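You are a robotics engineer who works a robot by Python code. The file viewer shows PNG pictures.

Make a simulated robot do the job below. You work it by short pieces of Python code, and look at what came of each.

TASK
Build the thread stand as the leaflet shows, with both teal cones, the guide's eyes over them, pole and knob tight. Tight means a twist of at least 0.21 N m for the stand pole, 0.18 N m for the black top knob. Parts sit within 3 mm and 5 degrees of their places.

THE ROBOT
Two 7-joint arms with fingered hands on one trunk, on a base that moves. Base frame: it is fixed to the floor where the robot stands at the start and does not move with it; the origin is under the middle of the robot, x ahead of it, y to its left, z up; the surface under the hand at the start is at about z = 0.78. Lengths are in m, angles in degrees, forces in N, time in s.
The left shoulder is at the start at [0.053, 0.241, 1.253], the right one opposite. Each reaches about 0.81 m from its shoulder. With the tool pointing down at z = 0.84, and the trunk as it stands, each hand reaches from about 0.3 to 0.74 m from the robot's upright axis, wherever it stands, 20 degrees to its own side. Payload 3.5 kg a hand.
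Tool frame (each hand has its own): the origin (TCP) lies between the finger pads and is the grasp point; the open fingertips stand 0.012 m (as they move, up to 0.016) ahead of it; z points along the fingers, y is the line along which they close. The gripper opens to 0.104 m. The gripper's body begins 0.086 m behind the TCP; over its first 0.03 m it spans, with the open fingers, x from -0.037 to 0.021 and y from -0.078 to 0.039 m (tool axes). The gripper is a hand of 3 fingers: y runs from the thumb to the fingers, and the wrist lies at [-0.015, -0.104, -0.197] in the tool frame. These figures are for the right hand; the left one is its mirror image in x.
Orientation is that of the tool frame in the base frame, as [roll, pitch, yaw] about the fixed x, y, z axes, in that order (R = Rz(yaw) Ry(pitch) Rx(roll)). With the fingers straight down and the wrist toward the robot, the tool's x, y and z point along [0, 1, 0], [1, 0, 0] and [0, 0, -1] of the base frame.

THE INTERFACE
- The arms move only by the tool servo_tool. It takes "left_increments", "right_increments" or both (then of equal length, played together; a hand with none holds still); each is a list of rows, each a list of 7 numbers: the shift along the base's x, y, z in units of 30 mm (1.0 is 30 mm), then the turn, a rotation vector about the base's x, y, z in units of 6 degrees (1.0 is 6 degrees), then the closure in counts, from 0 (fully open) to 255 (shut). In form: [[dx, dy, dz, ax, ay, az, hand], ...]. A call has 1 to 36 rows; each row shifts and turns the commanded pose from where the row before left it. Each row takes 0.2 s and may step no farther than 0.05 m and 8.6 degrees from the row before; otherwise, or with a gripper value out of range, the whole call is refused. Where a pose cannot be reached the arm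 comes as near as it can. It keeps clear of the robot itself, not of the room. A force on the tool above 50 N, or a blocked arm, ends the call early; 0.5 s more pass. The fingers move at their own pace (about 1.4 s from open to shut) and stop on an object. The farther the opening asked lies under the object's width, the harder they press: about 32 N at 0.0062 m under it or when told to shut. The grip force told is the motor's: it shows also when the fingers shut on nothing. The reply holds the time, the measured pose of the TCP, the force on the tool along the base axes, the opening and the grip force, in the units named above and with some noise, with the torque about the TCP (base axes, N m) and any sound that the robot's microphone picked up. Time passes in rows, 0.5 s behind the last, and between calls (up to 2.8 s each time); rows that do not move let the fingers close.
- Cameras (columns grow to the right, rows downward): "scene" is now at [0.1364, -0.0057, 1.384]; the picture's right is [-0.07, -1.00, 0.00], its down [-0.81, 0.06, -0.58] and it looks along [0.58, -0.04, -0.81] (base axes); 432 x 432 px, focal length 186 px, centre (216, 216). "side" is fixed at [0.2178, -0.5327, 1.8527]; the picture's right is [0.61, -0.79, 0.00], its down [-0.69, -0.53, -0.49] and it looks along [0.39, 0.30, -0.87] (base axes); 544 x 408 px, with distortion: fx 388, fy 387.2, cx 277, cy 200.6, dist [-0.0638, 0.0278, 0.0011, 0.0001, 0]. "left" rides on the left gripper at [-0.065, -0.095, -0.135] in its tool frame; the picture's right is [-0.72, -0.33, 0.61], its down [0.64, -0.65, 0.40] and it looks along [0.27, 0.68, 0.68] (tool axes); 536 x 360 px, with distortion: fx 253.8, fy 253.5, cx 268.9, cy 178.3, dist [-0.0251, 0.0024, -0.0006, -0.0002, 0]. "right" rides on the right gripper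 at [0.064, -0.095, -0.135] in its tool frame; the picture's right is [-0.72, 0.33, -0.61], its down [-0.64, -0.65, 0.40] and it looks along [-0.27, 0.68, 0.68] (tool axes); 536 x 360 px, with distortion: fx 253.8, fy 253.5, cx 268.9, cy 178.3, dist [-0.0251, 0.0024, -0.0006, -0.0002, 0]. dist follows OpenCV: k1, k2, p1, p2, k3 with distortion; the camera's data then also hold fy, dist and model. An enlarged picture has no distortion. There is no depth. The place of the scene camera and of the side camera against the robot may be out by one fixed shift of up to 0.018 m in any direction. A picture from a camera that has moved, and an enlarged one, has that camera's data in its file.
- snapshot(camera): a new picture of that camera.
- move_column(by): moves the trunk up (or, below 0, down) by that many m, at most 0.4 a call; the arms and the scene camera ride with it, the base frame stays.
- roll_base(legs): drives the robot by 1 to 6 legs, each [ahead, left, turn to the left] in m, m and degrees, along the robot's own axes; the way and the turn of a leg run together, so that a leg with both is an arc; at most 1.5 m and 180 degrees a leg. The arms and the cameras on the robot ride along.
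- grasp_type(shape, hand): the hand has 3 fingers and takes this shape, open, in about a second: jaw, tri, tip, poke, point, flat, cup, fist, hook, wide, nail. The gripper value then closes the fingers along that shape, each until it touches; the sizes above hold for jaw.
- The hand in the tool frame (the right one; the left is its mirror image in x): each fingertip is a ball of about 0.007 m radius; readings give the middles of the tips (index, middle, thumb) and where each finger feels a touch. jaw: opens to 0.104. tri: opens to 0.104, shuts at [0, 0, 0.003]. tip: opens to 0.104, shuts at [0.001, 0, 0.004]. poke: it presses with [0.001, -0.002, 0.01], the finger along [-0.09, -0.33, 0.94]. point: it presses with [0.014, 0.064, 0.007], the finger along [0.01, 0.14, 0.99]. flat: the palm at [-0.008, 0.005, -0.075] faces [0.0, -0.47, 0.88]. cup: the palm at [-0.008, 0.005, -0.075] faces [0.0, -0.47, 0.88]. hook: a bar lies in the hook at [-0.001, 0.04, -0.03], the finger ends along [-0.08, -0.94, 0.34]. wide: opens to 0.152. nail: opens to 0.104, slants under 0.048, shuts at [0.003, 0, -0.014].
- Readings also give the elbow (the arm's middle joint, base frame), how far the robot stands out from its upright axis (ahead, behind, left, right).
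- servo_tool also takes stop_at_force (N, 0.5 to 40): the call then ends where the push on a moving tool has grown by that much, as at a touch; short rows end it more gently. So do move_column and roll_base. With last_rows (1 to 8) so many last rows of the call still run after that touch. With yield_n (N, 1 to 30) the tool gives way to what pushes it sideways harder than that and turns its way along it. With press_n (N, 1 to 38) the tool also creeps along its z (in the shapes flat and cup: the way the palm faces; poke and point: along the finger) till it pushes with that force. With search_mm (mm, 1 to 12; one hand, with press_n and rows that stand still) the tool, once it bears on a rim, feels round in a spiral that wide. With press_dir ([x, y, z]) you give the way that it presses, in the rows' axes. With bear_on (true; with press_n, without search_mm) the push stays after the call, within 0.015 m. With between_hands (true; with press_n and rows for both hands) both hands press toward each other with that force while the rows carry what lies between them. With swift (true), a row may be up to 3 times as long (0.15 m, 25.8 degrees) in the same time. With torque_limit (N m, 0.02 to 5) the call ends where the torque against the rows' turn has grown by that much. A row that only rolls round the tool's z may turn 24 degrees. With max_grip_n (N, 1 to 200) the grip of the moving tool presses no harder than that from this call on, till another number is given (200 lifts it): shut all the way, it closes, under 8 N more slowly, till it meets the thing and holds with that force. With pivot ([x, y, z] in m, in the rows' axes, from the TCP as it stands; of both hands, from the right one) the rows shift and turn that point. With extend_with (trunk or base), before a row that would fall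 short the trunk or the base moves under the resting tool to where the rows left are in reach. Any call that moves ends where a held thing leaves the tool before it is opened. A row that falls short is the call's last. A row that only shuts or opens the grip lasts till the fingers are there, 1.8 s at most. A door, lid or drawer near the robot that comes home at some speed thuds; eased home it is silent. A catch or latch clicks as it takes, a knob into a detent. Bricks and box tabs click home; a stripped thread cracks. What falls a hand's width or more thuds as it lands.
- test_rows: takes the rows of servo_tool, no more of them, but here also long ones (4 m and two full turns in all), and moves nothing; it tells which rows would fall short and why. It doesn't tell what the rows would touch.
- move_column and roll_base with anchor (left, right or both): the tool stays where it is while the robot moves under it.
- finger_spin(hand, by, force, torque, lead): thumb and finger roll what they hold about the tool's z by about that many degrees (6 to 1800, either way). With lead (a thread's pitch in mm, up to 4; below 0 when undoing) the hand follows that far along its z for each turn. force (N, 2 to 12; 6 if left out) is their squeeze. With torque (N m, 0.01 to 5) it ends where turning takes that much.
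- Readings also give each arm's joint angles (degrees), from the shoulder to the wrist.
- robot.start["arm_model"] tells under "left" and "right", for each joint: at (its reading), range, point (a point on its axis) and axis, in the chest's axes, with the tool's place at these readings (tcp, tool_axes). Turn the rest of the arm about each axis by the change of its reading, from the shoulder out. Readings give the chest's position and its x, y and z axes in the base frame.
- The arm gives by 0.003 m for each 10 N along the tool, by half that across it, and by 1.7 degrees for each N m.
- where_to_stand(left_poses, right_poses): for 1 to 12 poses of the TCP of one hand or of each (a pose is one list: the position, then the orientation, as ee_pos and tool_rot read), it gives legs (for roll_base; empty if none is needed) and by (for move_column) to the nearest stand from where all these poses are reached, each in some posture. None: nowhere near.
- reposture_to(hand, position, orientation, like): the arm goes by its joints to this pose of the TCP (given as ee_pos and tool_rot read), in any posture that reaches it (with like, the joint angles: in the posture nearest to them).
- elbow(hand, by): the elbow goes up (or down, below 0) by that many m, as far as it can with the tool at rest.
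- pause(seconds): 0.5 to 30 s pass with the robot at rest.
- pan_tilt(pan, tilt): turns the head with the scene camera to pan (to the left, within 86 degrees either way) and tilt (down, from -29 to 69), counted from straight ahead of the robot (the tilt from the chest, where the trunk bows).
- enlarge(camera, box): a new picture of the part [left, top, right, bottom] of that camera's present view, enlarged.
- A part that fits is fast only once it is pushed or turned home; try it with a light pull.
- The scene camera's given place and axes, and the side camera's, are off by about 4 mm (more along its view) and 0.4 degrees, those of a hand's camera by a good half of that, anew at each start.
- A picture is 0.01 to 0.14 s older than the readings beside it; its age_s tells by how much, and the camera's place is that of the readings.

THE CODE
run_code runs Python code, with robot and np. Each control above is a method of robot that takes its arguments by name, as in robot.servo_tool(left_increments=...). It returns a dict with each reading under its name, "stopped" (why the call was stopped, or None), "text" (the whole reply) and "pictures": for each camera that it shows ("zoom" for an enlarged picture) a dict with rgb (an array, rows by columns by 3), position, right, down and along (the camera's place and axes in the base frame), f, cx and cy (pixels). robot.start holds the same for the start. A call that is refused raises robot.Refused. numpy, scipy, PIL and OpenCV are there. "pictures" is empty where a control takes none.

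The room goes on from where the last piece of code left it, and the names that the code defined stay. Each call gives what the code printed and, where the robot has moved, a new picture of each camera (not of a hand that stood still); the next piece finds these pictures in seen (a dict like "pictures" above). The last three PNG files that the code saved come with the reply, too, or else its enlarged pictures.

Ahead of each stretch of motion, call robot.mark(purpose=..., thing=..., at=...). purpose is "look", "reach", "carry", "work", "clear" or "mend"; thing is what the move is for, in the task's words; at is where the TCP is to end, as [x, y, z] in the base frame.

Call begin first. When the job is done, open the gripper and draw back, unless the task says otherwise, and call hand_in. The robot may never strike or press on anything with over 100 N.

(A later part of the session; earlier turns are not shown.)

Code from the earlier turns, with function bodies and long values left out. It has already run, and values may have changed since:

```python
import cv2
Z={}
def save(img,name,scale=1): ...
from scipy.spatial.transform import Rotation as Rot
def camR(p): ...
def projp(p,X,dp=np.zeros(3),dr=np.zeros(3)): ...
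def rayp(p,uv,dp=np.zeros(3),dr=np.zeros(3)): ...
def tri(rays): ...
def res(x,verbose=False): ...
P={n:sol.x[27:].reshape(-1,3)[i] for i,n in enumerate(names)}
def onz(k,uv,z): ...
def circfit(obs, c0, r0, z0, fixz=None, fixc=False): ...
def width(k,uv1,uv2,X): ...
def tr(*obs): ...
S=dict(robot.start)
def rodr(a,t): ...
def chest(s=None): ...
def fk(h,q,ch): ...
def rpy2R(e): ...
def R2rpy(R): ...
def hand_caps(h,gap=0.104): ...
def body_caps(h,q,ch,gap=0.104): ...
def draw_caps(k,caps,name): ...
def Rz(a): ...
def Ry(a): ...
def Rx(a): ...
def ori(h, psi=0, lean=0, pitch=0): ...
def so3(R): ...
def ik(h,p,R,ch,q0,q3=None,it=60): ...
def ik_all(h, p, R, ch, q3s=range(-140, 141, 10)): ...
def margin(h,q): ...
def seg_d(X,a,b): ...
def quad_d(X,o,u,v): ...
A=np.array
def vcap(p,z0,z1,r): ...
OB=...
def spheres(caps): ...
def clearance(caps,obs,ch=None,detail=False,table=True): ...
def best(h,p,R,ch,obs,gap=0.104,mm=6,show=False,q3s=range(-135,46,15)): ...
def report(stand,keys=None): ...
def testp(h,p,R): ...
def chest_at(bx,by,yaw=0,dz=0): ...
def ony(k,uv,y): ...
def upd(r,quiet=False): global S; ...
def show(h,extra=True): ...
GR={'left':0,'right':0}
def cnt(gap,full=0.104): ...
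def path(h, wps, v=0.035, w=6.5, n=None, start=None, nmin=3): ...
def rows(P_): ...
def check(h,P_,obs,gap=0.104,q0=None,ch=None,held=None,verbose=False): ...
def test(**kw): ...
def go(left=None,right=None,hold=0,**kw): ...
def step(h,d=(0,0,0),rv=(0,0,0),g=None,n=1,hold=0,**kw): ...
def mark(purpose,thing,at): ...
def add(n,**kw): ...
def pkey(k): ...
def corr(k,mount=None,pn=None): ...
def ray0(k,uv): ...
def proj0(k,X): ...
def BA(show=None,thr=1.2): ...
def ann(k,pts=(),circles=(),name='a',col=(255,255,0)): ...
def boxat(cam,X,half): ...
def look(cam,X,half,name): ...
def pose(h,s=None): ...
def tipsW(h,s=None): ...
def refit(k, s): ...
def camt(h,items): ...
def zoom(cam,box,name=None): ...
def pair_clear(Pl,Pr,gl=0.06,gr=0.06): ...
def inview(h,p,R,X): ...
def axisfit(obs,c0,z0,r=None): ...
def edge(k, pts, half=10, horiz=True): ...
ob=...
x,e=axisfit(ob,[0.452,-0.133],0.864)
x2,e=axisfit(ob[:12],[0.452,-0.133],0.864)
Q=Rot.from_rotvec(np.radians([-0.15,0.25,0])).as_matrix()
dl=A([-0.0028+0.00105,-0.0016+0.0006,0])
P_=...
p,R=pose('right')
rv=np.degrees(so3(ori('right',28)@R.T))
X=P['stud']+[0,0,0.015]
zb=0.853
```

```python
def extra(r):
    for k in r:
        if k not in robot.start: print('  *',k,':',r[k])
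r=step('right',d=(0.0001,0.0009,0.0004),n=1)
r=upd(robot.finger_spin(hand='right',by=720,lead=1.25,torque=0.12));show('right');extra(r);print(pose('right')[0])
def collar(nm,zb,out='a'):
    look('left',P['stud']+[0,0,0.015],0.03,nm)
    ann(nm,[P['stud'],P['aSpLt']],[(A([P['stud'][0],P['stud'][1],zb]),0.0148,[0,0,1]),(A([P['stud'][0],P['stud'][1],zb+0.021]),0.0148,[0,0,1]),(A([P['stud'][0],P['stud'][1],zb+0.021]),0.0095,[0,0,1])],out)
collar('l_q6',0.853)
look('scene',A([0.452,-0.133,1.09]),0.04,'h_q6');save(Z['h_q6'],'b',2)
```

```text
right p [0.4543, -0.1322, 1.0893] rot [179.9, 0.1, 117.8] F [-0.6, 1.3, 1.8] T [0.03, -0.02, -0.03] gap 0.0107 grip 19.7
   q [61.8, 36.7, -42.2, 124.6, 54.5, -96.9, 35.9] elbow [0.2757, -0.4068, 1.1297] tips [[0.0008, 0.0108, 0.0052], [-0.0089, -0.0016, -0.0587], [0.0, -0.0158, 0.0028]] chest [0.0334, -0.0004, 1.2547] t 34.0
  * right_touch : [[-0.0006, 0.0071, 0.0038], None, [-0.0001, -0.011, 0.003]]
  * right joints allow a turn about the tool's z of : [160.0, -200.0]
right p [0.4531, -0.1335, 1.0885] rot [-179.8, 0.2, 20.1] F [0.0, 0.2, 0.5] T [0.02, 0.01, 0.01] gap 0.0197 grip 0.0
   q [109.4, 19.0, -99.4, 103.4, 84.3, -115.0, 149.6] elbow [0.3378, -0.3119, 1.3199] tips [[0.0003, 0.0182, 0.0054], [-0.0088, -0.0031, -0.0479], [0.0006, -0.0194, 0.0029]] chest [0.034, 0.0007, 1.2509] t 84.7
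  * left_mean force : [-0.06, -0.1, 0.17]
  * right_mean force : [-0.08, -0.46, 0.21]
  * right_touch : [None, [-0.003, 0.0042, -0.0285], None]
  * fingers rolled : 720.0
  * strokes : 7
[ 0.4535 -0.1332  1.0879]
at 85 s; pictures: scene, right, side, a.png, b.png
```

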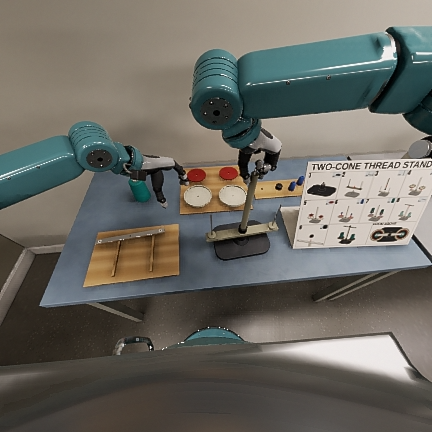

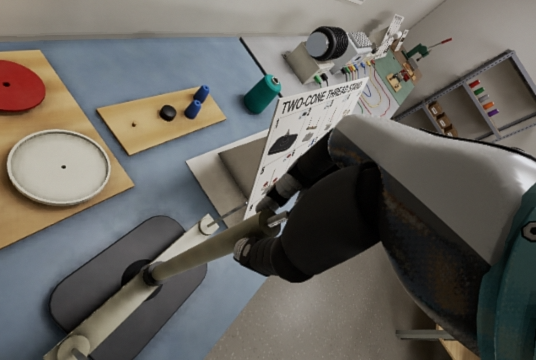

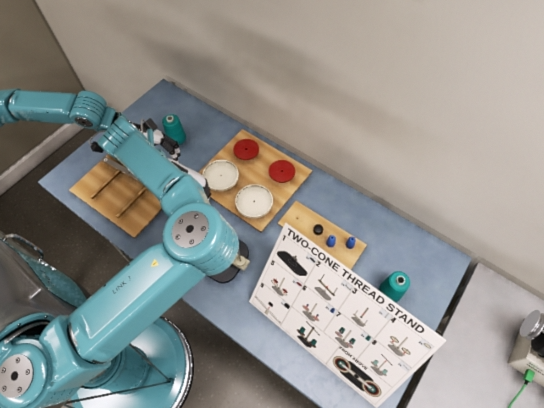

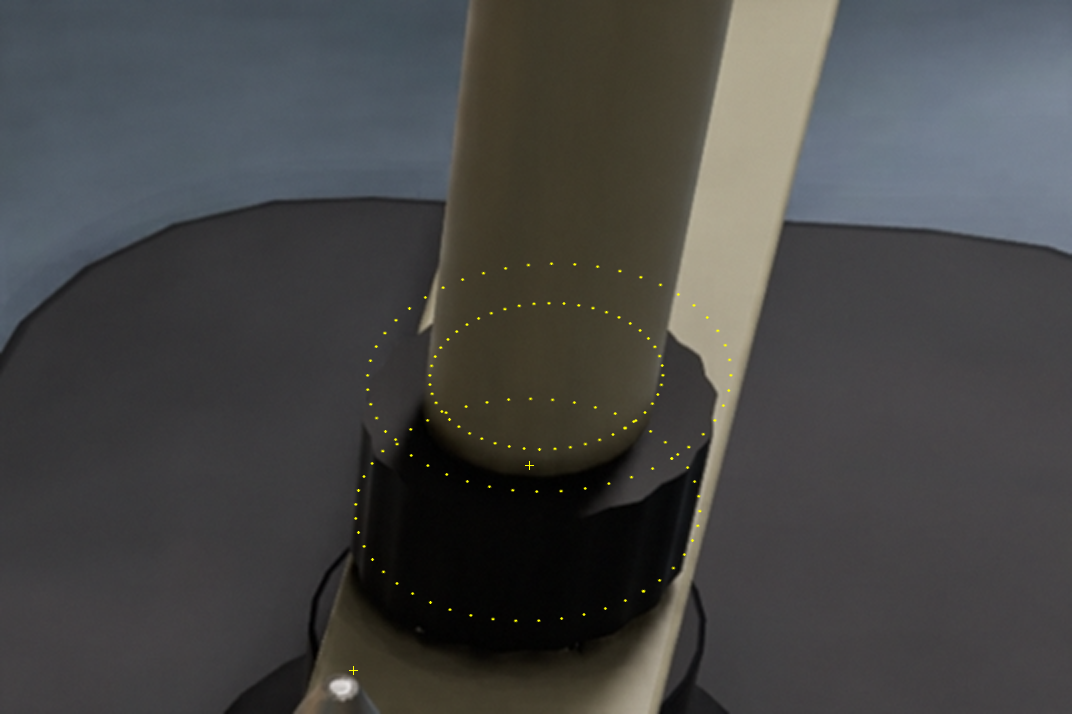

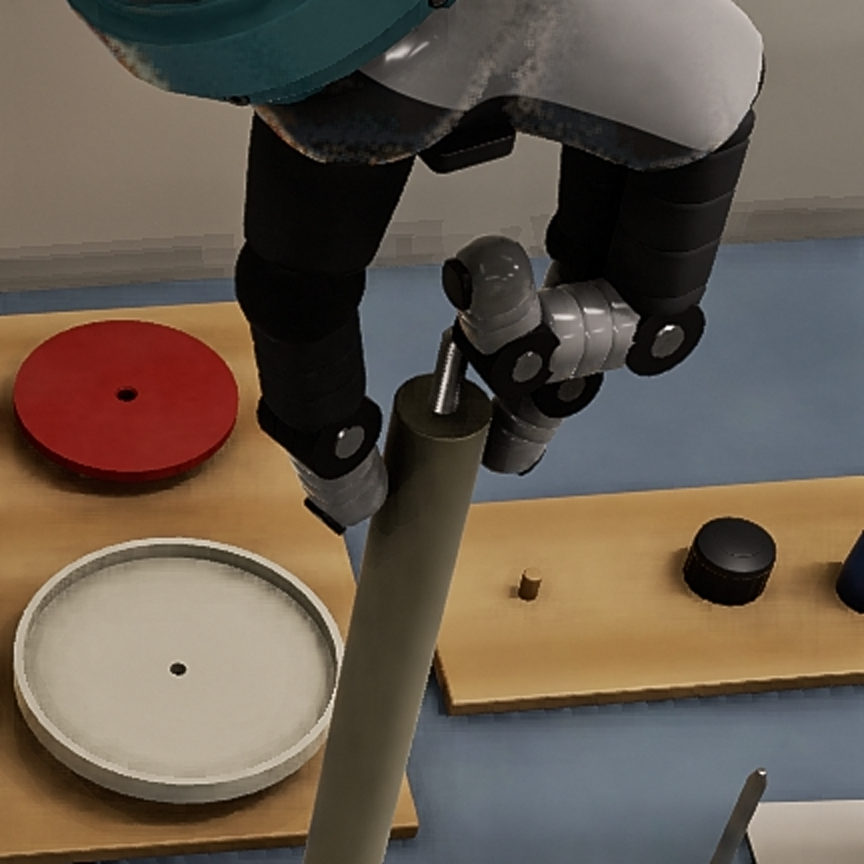

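```python
import datetime;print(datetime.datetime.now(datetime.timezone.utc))
GR['right']=cnt(0.024)
print(S['text'])
r=step('right',d=(-0.0008,0.0,0.004),n=1)
r=upd(robot.finger_spin(hand='right',by=1620,lead=1.25,torque=0.12));show('right');extra(r);print(pose('right')[0]);print(r['text'][:300])
collar('l_q7',0.846)
look('scene',A([0.452,-0.133,1.09]),0.04,'h_q7');save(Z['h_q7'],'b',2)
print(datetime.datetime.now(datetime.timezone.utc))
```

```text
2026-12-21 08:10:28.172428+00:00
t: 84.7
left_ee_pos: [0.5012, 0.0706, 0.9989]
left_tool_rot: [-179.8, 15.0, 58.0]
left_contact_force: [-0.4, 0.5, 0.0]
left_mean force: [-0.06, -0.1, 0.17]
left_ft_torque: [-0.03, 0.0, 0.0]
left_finger_gap: 0.0808
left_grasp_force: 0.0
left_shape: jaw
left_fingertips: [[-0.0062, 0.0472, 0.0047], [0.011, 0.047, 0.004], [0.0004, -0.0479, 0.0027]]
left_joint angles: [76.0, 39.9, -76.6, 103.8, 67.6, -55.5, 36.9]
left_elbow: [0.2914, 0.4122, 1.1762]
right_ee_pos: [0.4531, -0.1335, 1.0885]
right_tool_rot: [-179.8, 0.2, 20.1]
right_contact_force: [0.0, 0.2, 0.5]
right_mean force: [-0.08, -0.46, 0.21]
right_ft_torque: [0.02, 0.01, 0.01]
right_finger_gap: 0.0197
right_grasp_force: 0.0
right_shape: tip
right_fingertips: [[0.0003, 0.0182, 0.0054], [-0.0088, -0.0031, -0.0479], [0.0006, -0.0194, 0.0029]]
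right_touch: [-, [-0.003, 0.0042, -0.0285], -]
right_joint angles: [109.4, 19.0, -99.4, 103.4, 84.3, -115.0, 149.6]
right_elbow: [0.3378, -0.3119, 1.3199]
trunk travel left (down, up): [-0.348, 0.406]
robot x, y, heading: [0.0056, -0.001, -0.1]
stands out: [0.578, 0.24, 0.481, 0.369]
chest position: [0.034, 0.0007, 1.2509]
chest axes: [[0.9956, 0.0, -0.0934], [0.0, 1.0, 0.0], [0.0934, 0.0, 0.9956]]
head pan, tilt: [-3.9, 54.4]
fingers rolled: 720.0
strokes: 7
right p [0.452, -0.1347, 1.0908] rot [-179.8, 0.2, 20.0] F [-0.5, -0.3, 1.2] T [-0.01, -0.02, -0.04] gap 0.0246 grip 0.2
   q [109.3, 18.9, -100.1, 103.4, 84.4, -114.3, 149.8] elbow [0.3411, -0.3103, 1.3243] tips [[-0.0001, 0.0188, 0.0039], [-0.0094, -0.0036, -0.0471], [0.0005, -0.0205, 0.0031]] chest [0.0323, -0.0003, 1.2571] t 85.4
  * right joints allow a turn about the tool's z of : [60.0, -300.0]
STOPPED: the grip shut on nothing
right p [0.4352, -0.1342, 1.0909] rot [179.6, -0.1, -38.9] F [-0.9, -0.8, -0.4] T [0.0, 0.01, 0.02] gap 0.0001 grip 9.0
   q [133.8, -4.4, -145.4, 80.2, 146.2, -93.3, 173.6] elbow [0.3031, -0.1972, 1.4224] tips [[0.0015, -0.0007, 0.0026], [-0.008, -0.0024, -0.0591], [-0.0053, -0.0068, 0.0017]] chest [0.0332, 0.0002, 1.2553] t 160.8
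  * left_mean force : [0.15, 0.13, -0.19]
  * right_mean force : [-4.42, 1.46, 0.22]
  * fingers rolled : 928.0
  * strokes : 18
[ 0.4354 -0.1342  1.0913]
t: 160.8
left_ee_pos: [0.5013, 0.0705, 1.0003]
left_tool_rot: [-179.9, 14.9, 58.0]
left_contact_force: [-0.1, 0.4, -0.2]
left_mean force: [0.15, 0.13, -0.19]
left_ft_torque: [-0.02, -0.01, 0.07]
left_finger_gap: 0.0808
left_grasp_force: 0.1
left_shape: jaw
left_fingertips: [[-0.0062, 0.0472, 0.0047]
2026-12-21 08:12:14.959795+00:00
at 161 s; pictures: scene, right, side, a.png, b.png
```

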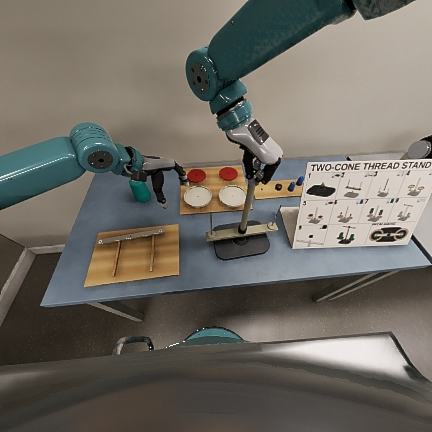

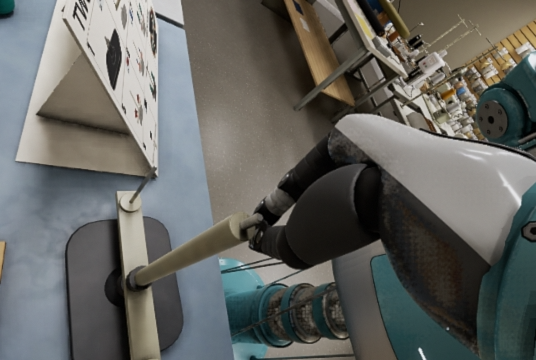

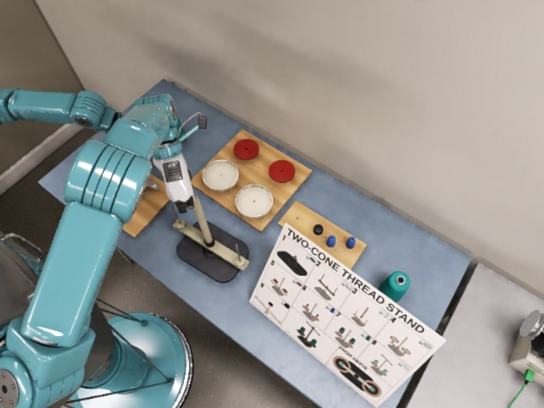

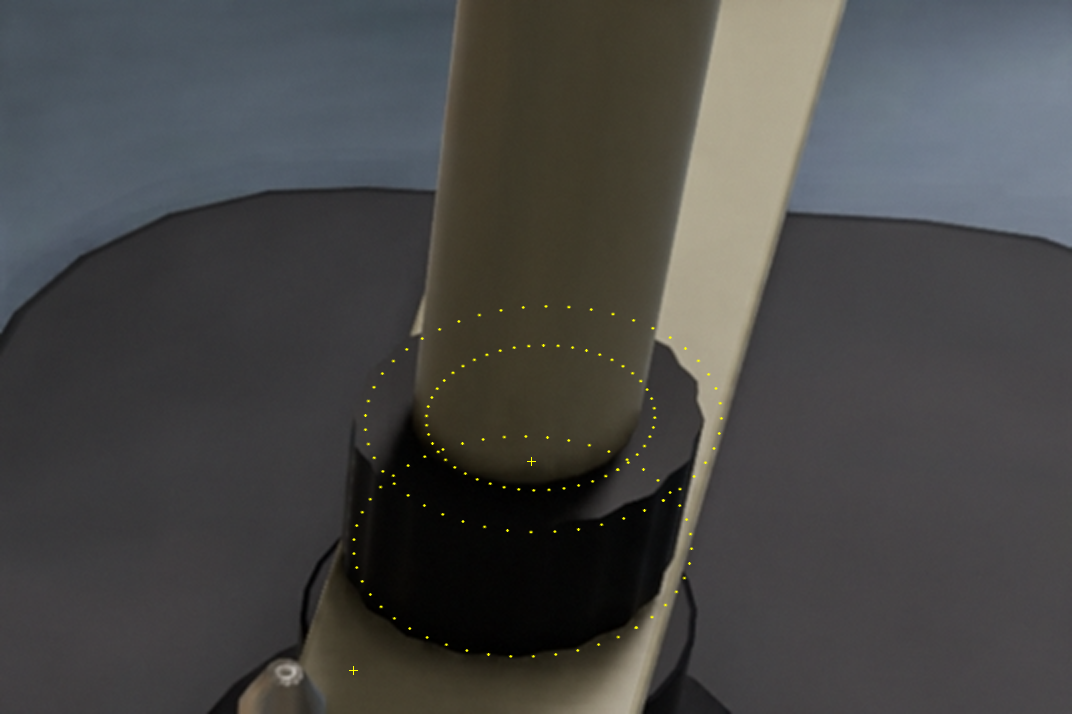

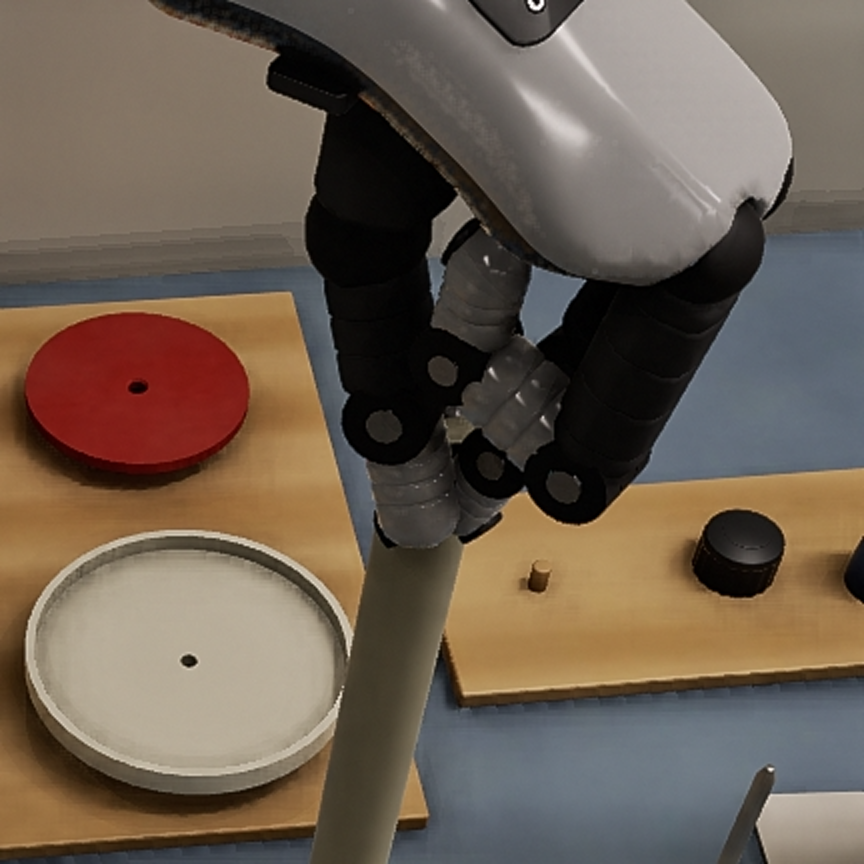

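```python
GR['right']=255
look('scene',P['stud']+[0,0,0.05],0.14,'h_s1');save(Z['h_s1'],'a',2)
look('side',P['stud']+[0,0,0.05],0.12,'s_s1');save(Z['s_s1'],'b',2)
zoom('right',[40,150,290,317],'r_s1');save(Z['r_s1'],'c',2)
zoom('left',[235,0,536,230],'l_s1')
```

```text
at 161 s; pictures: a.png, b.png, c.png
```

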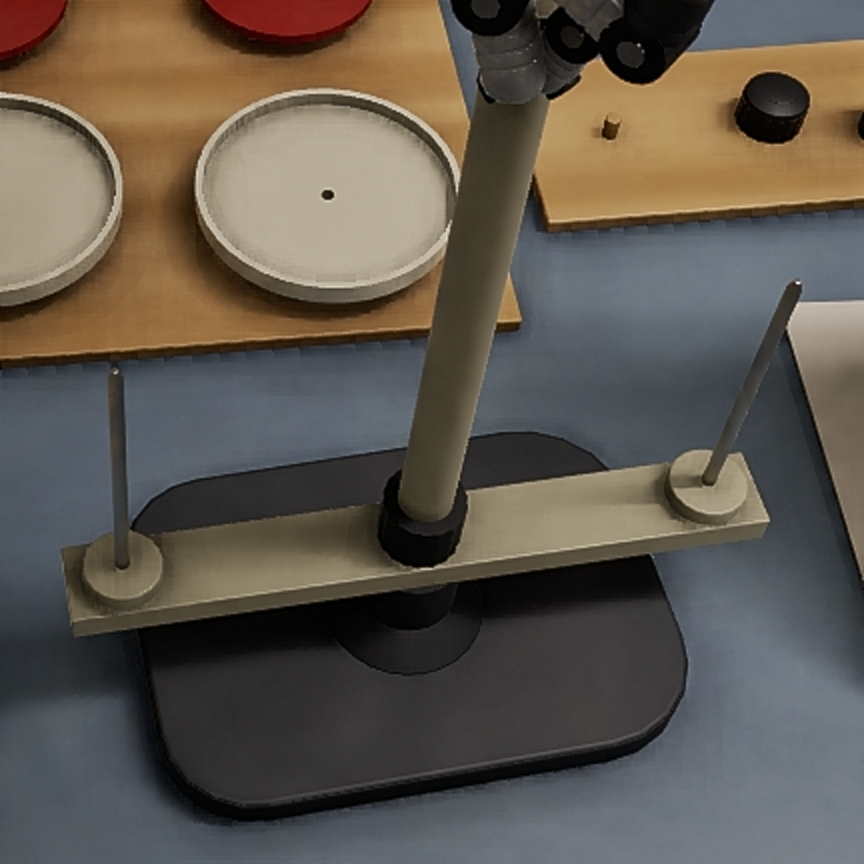

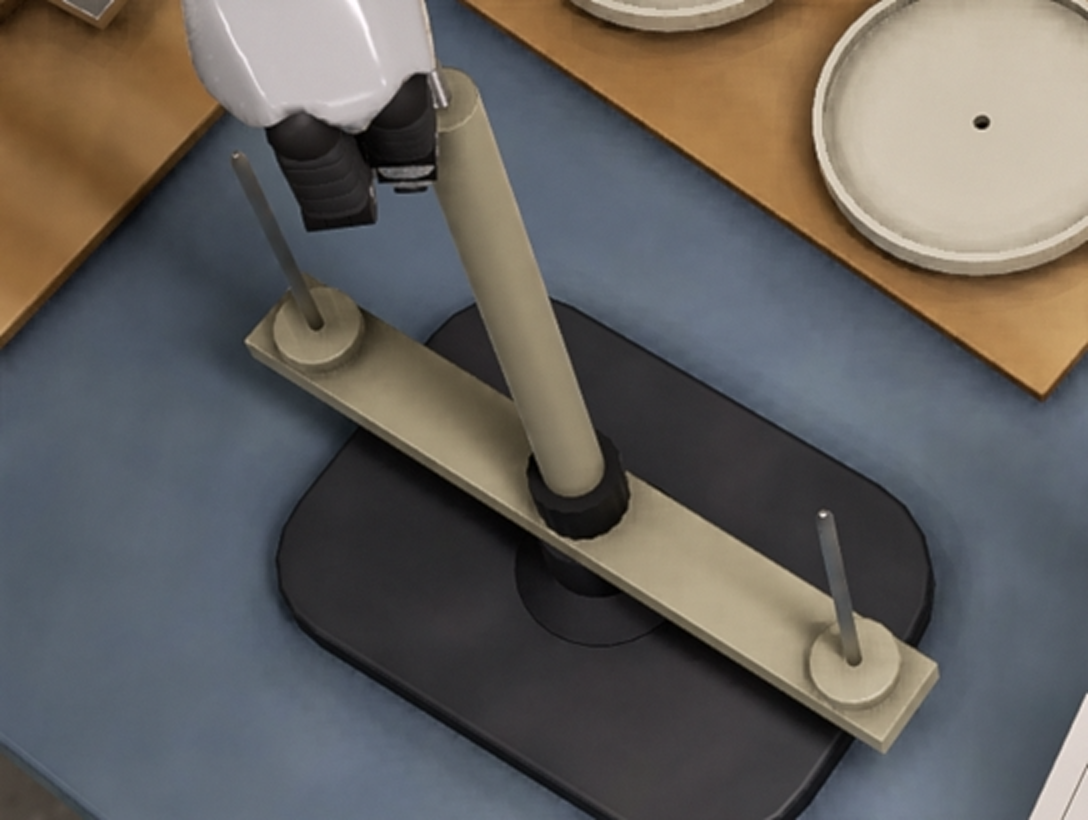

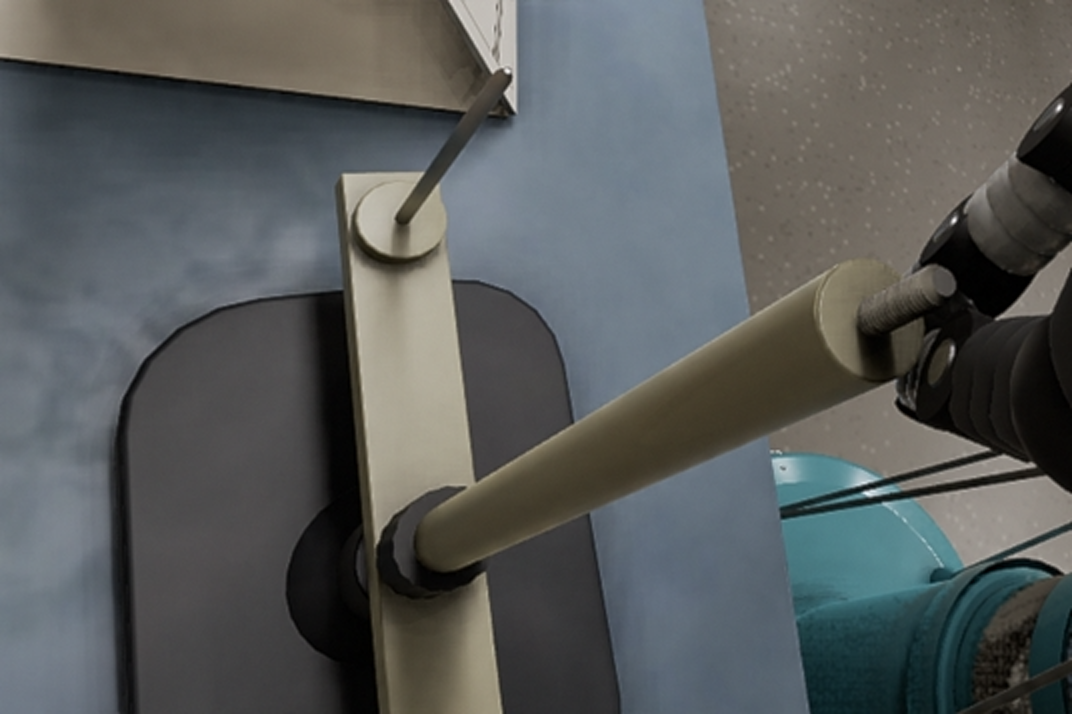

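```python
add('trayR',h_s1=(327.5,194.5),s_s1=(981.5,122));add('b1NR',h_s1=(521,322),s_s1=(1045,395));add('b3NL',h_s1=(548,223))
add('bSpLt',h_s1=(116,372),s_s1=(238,155),l_q7=(287,672));add('bSpRt',h_s1=(797,283),s_s1=(824,514),r_s1=(506,73))
add('bSpLb',h_s1=(123,566),s_s1=(317,325));add('bSpRb',h_s1=(709,481),s_s1=(853,660),r_s1=(402,218))
add('bSh',s_s1=(447,99),r_s1=(870,320))
add('bENR',h_s1=(769,520),s_s1=(885,742));add('bEFR',h_s1=(743,452),s_s1=(938,668),r_s1=(343,174))
BA(['bSpLt','bSpRt','bSpLb','bSpRb','bSh','bENR','bEFR','aSpLt','aSpRt'])
ob=[('s_s1',u) for u in edge('s_s1',[(450,215),(513,200),(515,400),(587,400)],8)]+[('h_s1',u) for u in edge('h_s1',[(466,140),(537,140),(408,450),(466,450)],8)]+[('r_s1',u) for u in edge('r_s1',[(520,459),(780,300),(520,540),(820,410)],8,horiz=False)]
x,e=axisfit(ob,[0.453,-0.133],1.09);print(x,e)
print('mid',(P['bSpLt']+P['bSpRt'])/2,(P['bSpLb']+P['bSpRb'])/2)
print('collar top',circfit([('s_s1',u) for u in [(530,468),(623,466),(580,511)]]+[('h_s1',u) for u in [(384,505),(467,505),(425,537)]]+[('r_s1',u) for u in [(392,545),(440,590),(445,487)]],[0.453,-0.133],0.0148,0.868))
```

```text
res b3NL l_p2 [-0.7  1.5]
  res b1NR l_k2 [-1.4 -1.6]
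  res b1NR s_s1 [-1.6 -0.1]
  res knob r_pole [1.3 0.4]
  res knob r_p3 [-1.6 -0.1]
  res armNR h_arm [ 1.4 -0.1]
side [ 7.9  3.4 -5.8] [-0.01  0.47  0.05]
scene [14.1 -1.4 -8.5] [0.15 0.21 0.28]
right [0.1 0.3 1.5] [-0.08  0.    0.1 ]
left [-3.6 -1.8  0. ] [-0.15 -0.18  0.16]
bSpLt [ 0.4444 -0.0283  0.9661]
bSpRt [ 0.4624 -0.237   0.9664]
bSpLb [ 0.4438 -0.0281  0.8545]
bSpRb [ 0.462  -0.2372  0.8556]
bSh [ 0.4542 -0.1336  1.0973]
bENR [ 0.4501 -0.2583  0.8457]
bEFR [ 0.478  -0.2561  0.8466]
aSpLt [ 0.4409 -0.0287  0.9668]
aSpRt [ 0.4638 -0.2373  0.9659]
[ 0.4539 -0.1333  0.0029 -0.0018  0.0094] [ 0.22 -0.49  0.21 -0.09  0.26 -0.45  0.22 -0.04  0.56  0.29 -0.26 -0.42]
mid [ 0.4534 -0.1326  0.9662] [ 0.4529 -0.1326  0.855 ]
collar top (array([ 0.4537, -0.1332,  0.0143,  0.8681]), np.float64(0.0005748653309141944))
at 161 s; pictures: none, as the robot has not moved
```

```python
POLE=A([0.4538,-0.1334]);OB['pole']=vcap(POLE,0.84,1.09,0.0095);OB['pstud']=vcap(POLE,1.09,1.113,0.003)
OB['spL']=vcap(P['bSpLt'],0.84,0.964,0.003);OB['spR']=vcap(P['bSpRt'],0.84,0.964,0.003)
p,R=pose('right')
Pr=path('right',[(p+[-0.004,0.001,0.025],None,255),(p+[-0.003,0.001,0.06],ori('right',-120),255),([0.445,-0.1334,1.155],ori('right',-40),cnt(0.025)),([0.4538,-0.1334,1.15],ori('right',40),cnt(0.04))],v=0.02,w=7.5)
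check('right',Pr,['pole','pstud'],0.01,verbose=True);test(right=Pr)
```

```text
0 [ 0.434 -0.134  1.097] False (-0.003, 'pole', 'th2') [ 135.   -6. -147.   80.  148.  -93.  172.] [ 0.296 -0.195  1.428]
1 [ 0.432 -0.133  1.112] True (0.004, 'pstud', 'th2') [ 137.   -5. -146.   81.  149.  -95.  172.] [ 0.291 -0.197  1.436]
2 [ 0.432 -0.133  1.135] True (0.014, 'pstud', 'th2') [ 140.   -5. -145.   81.  148.  -97.  168.] [ 0.282 -0.199  1.448]
3 [ 0.432 -0.133  1.151] True (0.028, 'pstud', 'th2') [ 142.   -4. -144.   82.  145.  -97.  165.] [ 0.274 -0.201  1.457]
4 [ 0.433 -0.133  1.152] True (0.029, 'pstud', 'th2') [ 144.   -4. -142.   85.  142.  -95.  160.] [ 0.269 -0.202  1.462]
5 [ 0.434 -0.133  1.153] True (0.03, 'pstud', 'th2') [ 145.   -3. -141.   88.  138.  -93.  156.] [ 0.265 -0.205  1.467]
6 [ 0.435 -0.133  1.153] True (0.031, 'pstud', 'th2') [ 146.   -3. -140.   91.  134.  -91.  152.] [ 0.26  -0.208  1.473]
7 [ 0.436 -0.133  1.154] True (0.03, 'pstud', 'idx2') [ 147.   -2. -139.   94.  131.  -89.  148.] [ 0.255 -0.213  1.478]
8 [ 0.438 -0.133  1.154] True (0.03, 'pstud', 'idx2') [ 148.   -0. -138.   97.  127.  -86.  145.] [ 0.251 -0.22   1.482]
9 [ 0.439 -0.133  1.154] True (0.029, 'pstud', 'idx2') [ 150.    1. -137.  101.  123.  -83.  141.] [ 0.246 -0.227  1.486]
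10 [ 0.44  -0.133  1.155] True (0.029, 'pstud', 'idx2') [ 151.    3. -136.  104.  119.  -80.  137.] [ 0.242 -0.236  1.49 ]
11 [ 0.442 -0.133  1.155] True (0.029, 'pstud', 'idx2') [ 151.    5. -135.  107.  115.  -77.  133.] [ 0.238 -0.245  1.493]
12 [ 0.443 -0.133  1.155] True (0.028, 'pstud', 'idx2') [ 152.    7. -135.  110.  111.  -74.  130.] [ 0.235 -0.256  1.495]
13 [ 0.444 -0.133  1.155] True (0.028, 'pstud', 'idx2') [ 153.    9. -135.  113.  107.  -71.  126.] [ 0.231 -0.268  1.497]
14 [ 0.445 -0.133  1.155] True (0.028, 'pstud', 'idx2') [ 153.   12. -134.  116.  103.  -68.  122.] [ 0.228 -0.281  1.497]
15 [ 0.446 -0.133  1.155] True (0.028, 'pstud', 'idx2') [ 154.   14. -134.  118.   99.  -65.  117.] [ 0.226 -0.295  1.496]
16 [ 0.447 -0.133  1.155] True (0.028, 'pstud', 'idx2') [ 154.   17. -135.  121.   95.  -62.  112.] [ 0.223 -0.31   1.494]
17 [ 0.448 -0.133  1.155] True (0.028, 'pstud', 'idx2') [ 154.   20. -135.  122.   92.  -59.  107.] [ 0.221 -0.326  1.49 ]
18 [ 0.449 -0.133  1.154] True (0.028, 'pstud', 'idx2') [ 154.   23. -135.  123.   89.  -56.  101.] [ 0.22  -0.342  1.485]
19 [ 0.449 -0.133  1.154] True (0.028, 'pstud', 'idx2') [ 153.   27. -135.  124.   87.  -52.   94.] [ 0.218 -0.357  1.479]
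20 [ 0.45  -0.133  1.153] True (0.028, 'pstud', 'idx2') [ 153.   30. -135.  125.   86.  -49.   86.] [ 0.217 -0.372  1.471]
21 [ 0.451 -0.133  1.153] True (0.027, 'pstud', 'mid2') [ 152.   33. -136.  124.   86.  -46.   77.] [ 0.216 -0.386  1.463]
22 [ 0.452 -0.133  1.152] True (0.027, 'pstud', 'th2') [ 151.   35. -135.  124.   87.  -42.   67.] [ 0.216 -0.399  1.454]
23 [ 0.453 -0.133  1.152] True (0.026, 'pstud', 'th2') [ 149.   38. -135.  123.   91.  -40.   55.] [ 0.216 -0.41   1.444]
24 [ 0.453 -0.133  1.151] True (0.025, 'pstud', 'th2') [ 147.   40. -134.  121.   96.  -38.   42.] [ 0.218 -0.42   1.433]
25 [ 0.454 -0.133  1.15 ] True (0.024, 'pstud', 'th2') [ 145.   42. -132.  119.  100.  -38.   33.] [ 0.221 -0.426  1.424]
26 [ 0.454 -0.133  1.15 ] True (0.024, 'pstud', 'th2') [ 145.   43. -132.  119.  101.  -38.   30.] [ 0.222 -0.428  1.421]
rows 27 min clearance ((-0.003, 'pole', 'th2'), 0, False) ik fails [0] end q [ 145.   43. -132.  119.  101.  -38.   30.] elbow [ 0.222 -0.428  1.421]
every row is in reach
at 161 s; pictures: scene, side
```

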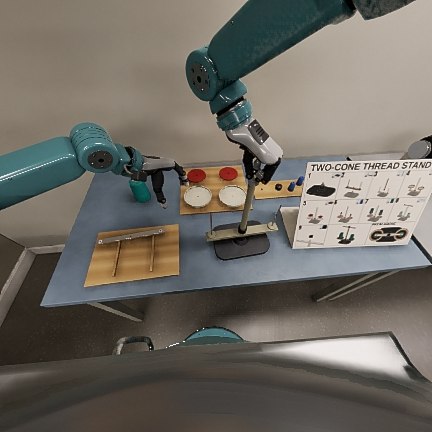

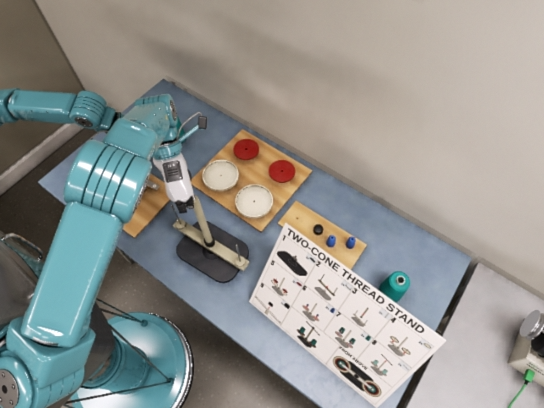

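```python
def cmdtips(h):
    r=robot.test_rows(**{h+'_increments':[[0,0,0,0,0,0,float(GR[h])]]})
    return A([v for k,v in r.items() if 'fingertips' in k][0]),r['text'].split('\n')[0]
print(cmdtips('right'),A(tipsW('right')))
Pr=path('right',[(p+[-0.005,0.001,0.025],ori('right',-125),255),(p+[-0.004,0.001,0.058],ori('right',-112),255),([0.445,-0.1334,1.152],ori('right',-40),cnt(0.025)),([0.4538,-0.1334,1.14],ori('right',45),cnt(0.04))],v=0.02,w=7.5)
check('right',Pr,['pole','pstud'],0.01);r=test(right=Pr);print(r['text'])
```

```text
(array([[ 0.436, -0.134,  1.087],
       [ 0.429, -0.127,  1.149],
       [ 0.435, -0.125,  1.088]]), 'every row is in reach') [[ 0.437  -0.1346  1.0887]
 [ 0.4309 -0.127   1.1503]
 [ 0.4356 -0.1256  1.0895]]
rows 26 min clearance ((-0.003, 'pole', 'th2'), 0, True) ik fails [] end q [ 142.   44. -131.  118.  104.  -36.   21.] elbow [ 0.227 -0.433  1.411]
every row is in reach
every row is in reach
right fingertips at the last pose, as now bent (base frame): [[0.45, -0.132, 1.135], [0.457, -0.14, 1.197], [0.451, -0.141, 1.136]]
at 161 s; pictures: scene, side
```

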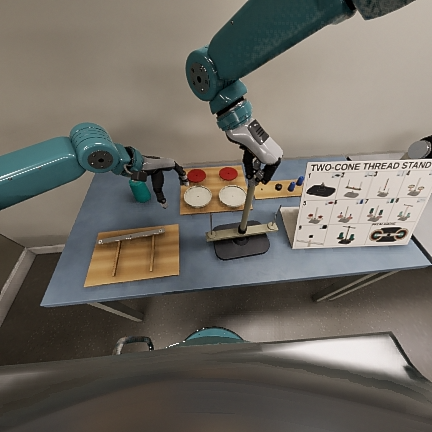

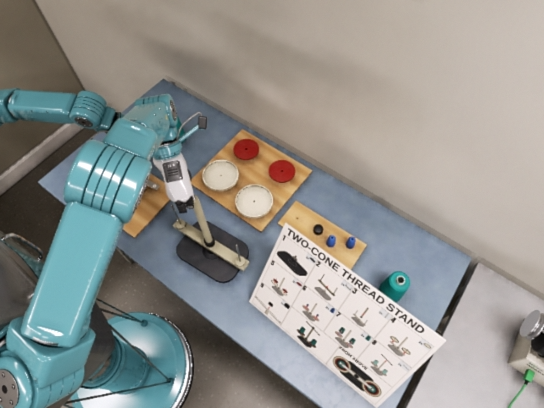

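```python
mark('mend','stand pole, take a centred grip again',[0.4538,-0.1334,1.089])
r=go(right=Pr)
print(pose('right')[0],cmdtips('right')[0],A(tipsW('right')))
T=tipsW('right')
look('right',A([0.4538,-0.1334,1.11]),0.035,'r_t1');ann('r_t1',[P['bSh'],P['bSh']+[0,0,0.018]],[(t,0.007) for t in T],'a')
look('scene',A([0.4538,-0.1334,1.11]),0.04,'h_t1');ann('h_t1',[P['bSh'],P['bSh']+[0,0,0.018]],[(t,0.007) for t in T],'b')
```

```text
STOPPED: stopped in row 1 (right hand): the held thing left the tool; the commanded pose is now the measured one
right p [0.4314, -0.1353, 1.0903] rot [179.5, 0.3, -38.9] F [-8.4, 0.1, -0.8] T [0.0, -0.01, 0.0] gap 0.0001 grip 19.3
   q [133.8, -4.4, -145.3, 80.6, 146.3, -93.3, 173.7] elbow [0.3028, -0.2027, 1.4204] tips [[0.0043, -0.0096, -0.0016], [-0.0078, -0.0028, -0.0586], [-0.0061, 0.0025, -0.0019]] chest [0.0313, -0.0011, 1.2559] t 161.5
  * right_touch : [[0.0032, -0.0069, -0.0045], None, None]
  * right joints allow a turn about the tool's z of : [0.0, -160.0]
  * stopped in row 1 (right hand) : the held thing left the tool; the commanded pose is now the measured one
[ 0.4313 -0.1352  1.0912] [[ 0.443 -0.13   1.092]
 [ 0.43  -0.127  1.15 ]
 [ 0.429 -0.132  1.093]] [[ 0.4407 -0.1304  1.0927]
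 [ 0.4275 -0.1279  1.1498]
 [ 0.425  -0.1333  1.0932]]
at 162 s; pictures: scene, right, side, a.png, b.png
```

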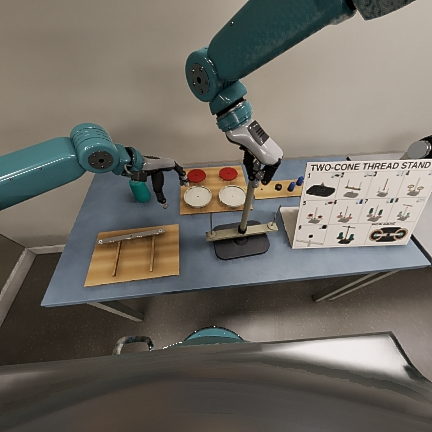

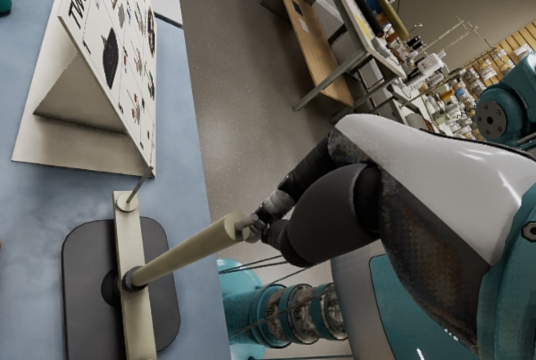

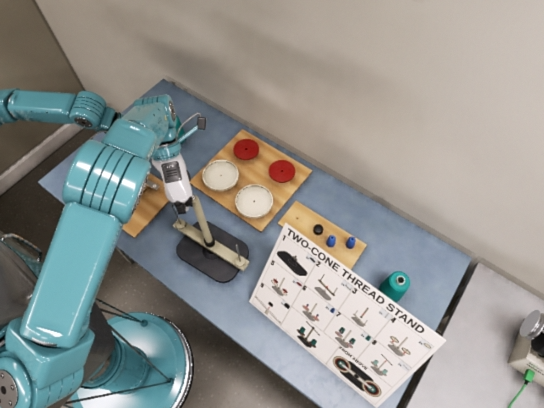

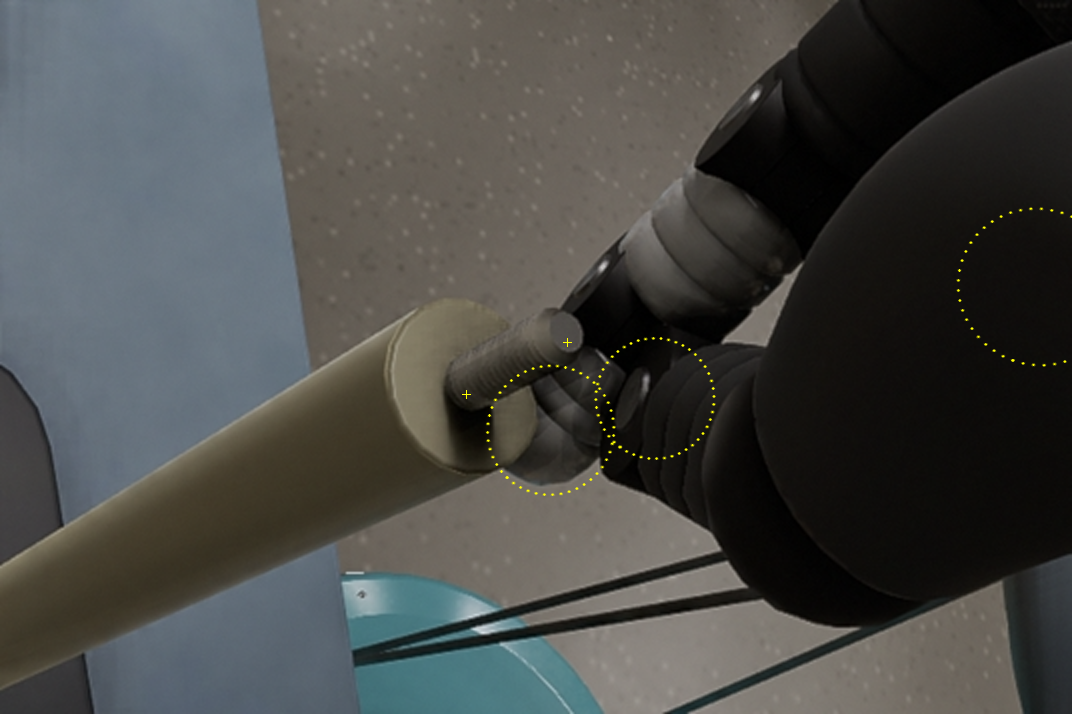

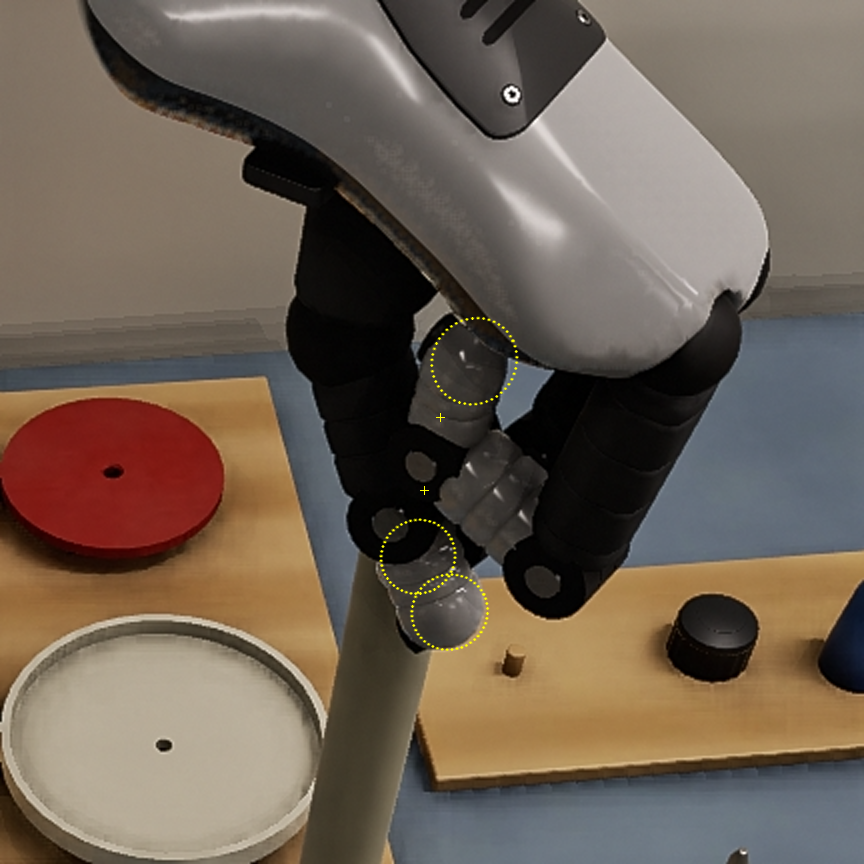

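```python
p,R=pose('right');GR['right']=cnt(0.012)
Pr=path('right',[(p+[-0.010,0.001,0.004],ori('right',-126),cnt(0.014)),(p+[-0.011,0.002,0.028],ori('right',-122),cnt(0.016)),(p+[-0.006,0.002,0.058],ori('right',-110),cnt(0.02)),([0.445,-0.1334,1.152],ori('right',-40),cnt(0.028)),([0.4538,-0.1334,1.14],ori('right',45),cnt(0.04))],v=0.014,w=7.5)
check('right',Pr,['pole','pstud'],0.015);r=test(right=Pr)
r=go(right=Pr)
print(pose('right')[0],cmdtips('right')[0],A(tipsW('right')))
T=tipsW('right')
look('right',A([0.4538,-0.1334,1.11]),0.035,'r_t1');ann('r_t1',[P['bSh'],P['bSh']+[0,0,0.018]],[(t,0.007) for t in T],'a')
look('scene',A([0.4538,-0.1334,1.11]),0.04,'h_t1');ann('h_t1',[P['bSh'],P['bSh']+[0,0,0.018]],[(t,0.007) for t in T],'b')
look('scene',P['stud']+[0,0,0.05],0.14,'h_t2');ann('h_t2',[P[k] for k in ['bSpLt','bSpRt','bSpLb','bSpRb','trayR']],[],'c')
```

```text
rows 28 min clearance ((0.002, 'pole', 'th2'), 0, False) ik fails [0] end q [ 142.   43. -131.  118.  104.  -36.   21.] elbow [ 0.226 -0.431  1.413]
every row is in reach
right p [0.4576, -0.1306, 1.1405] rot [-179.5, -0.2, 135.3] F [-0.8, 0.3, -0.2] T [0.01, 0.03, -0.05] gap 0.039 grip 0.1
   q [130.4, 47.7, -116.2, 116.4, 97.9, -46.4, 22.6] elbow [0.2422, -0.4473, 1.3668] tips [[0.0004, 0.0268, 0.0042], [-0.0095, -0.0046, -0.0468], [-0.0004, -0.0281, 0.0032]] chest [0.0332, 0.0014, 1.2542] t 167.6
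  * right joints allow a turn about the tool's z of : [180.0, -170.0]
[ 0.458  -0.1299  1.1398] [[ 0.477 -0.113  1.135]
 [ 0.461 -0.141  1.186]
 [ 0.438 -0.152  1.136]] [[ 0.4766 -0.1106  1.1354]
 [ 0.4619 -0.1397  1.1866]
 [ 0.4385 -0.1501  1.1368]]
at 168 s; pictures: scene, right, side, a.png, b.png, c.png
```

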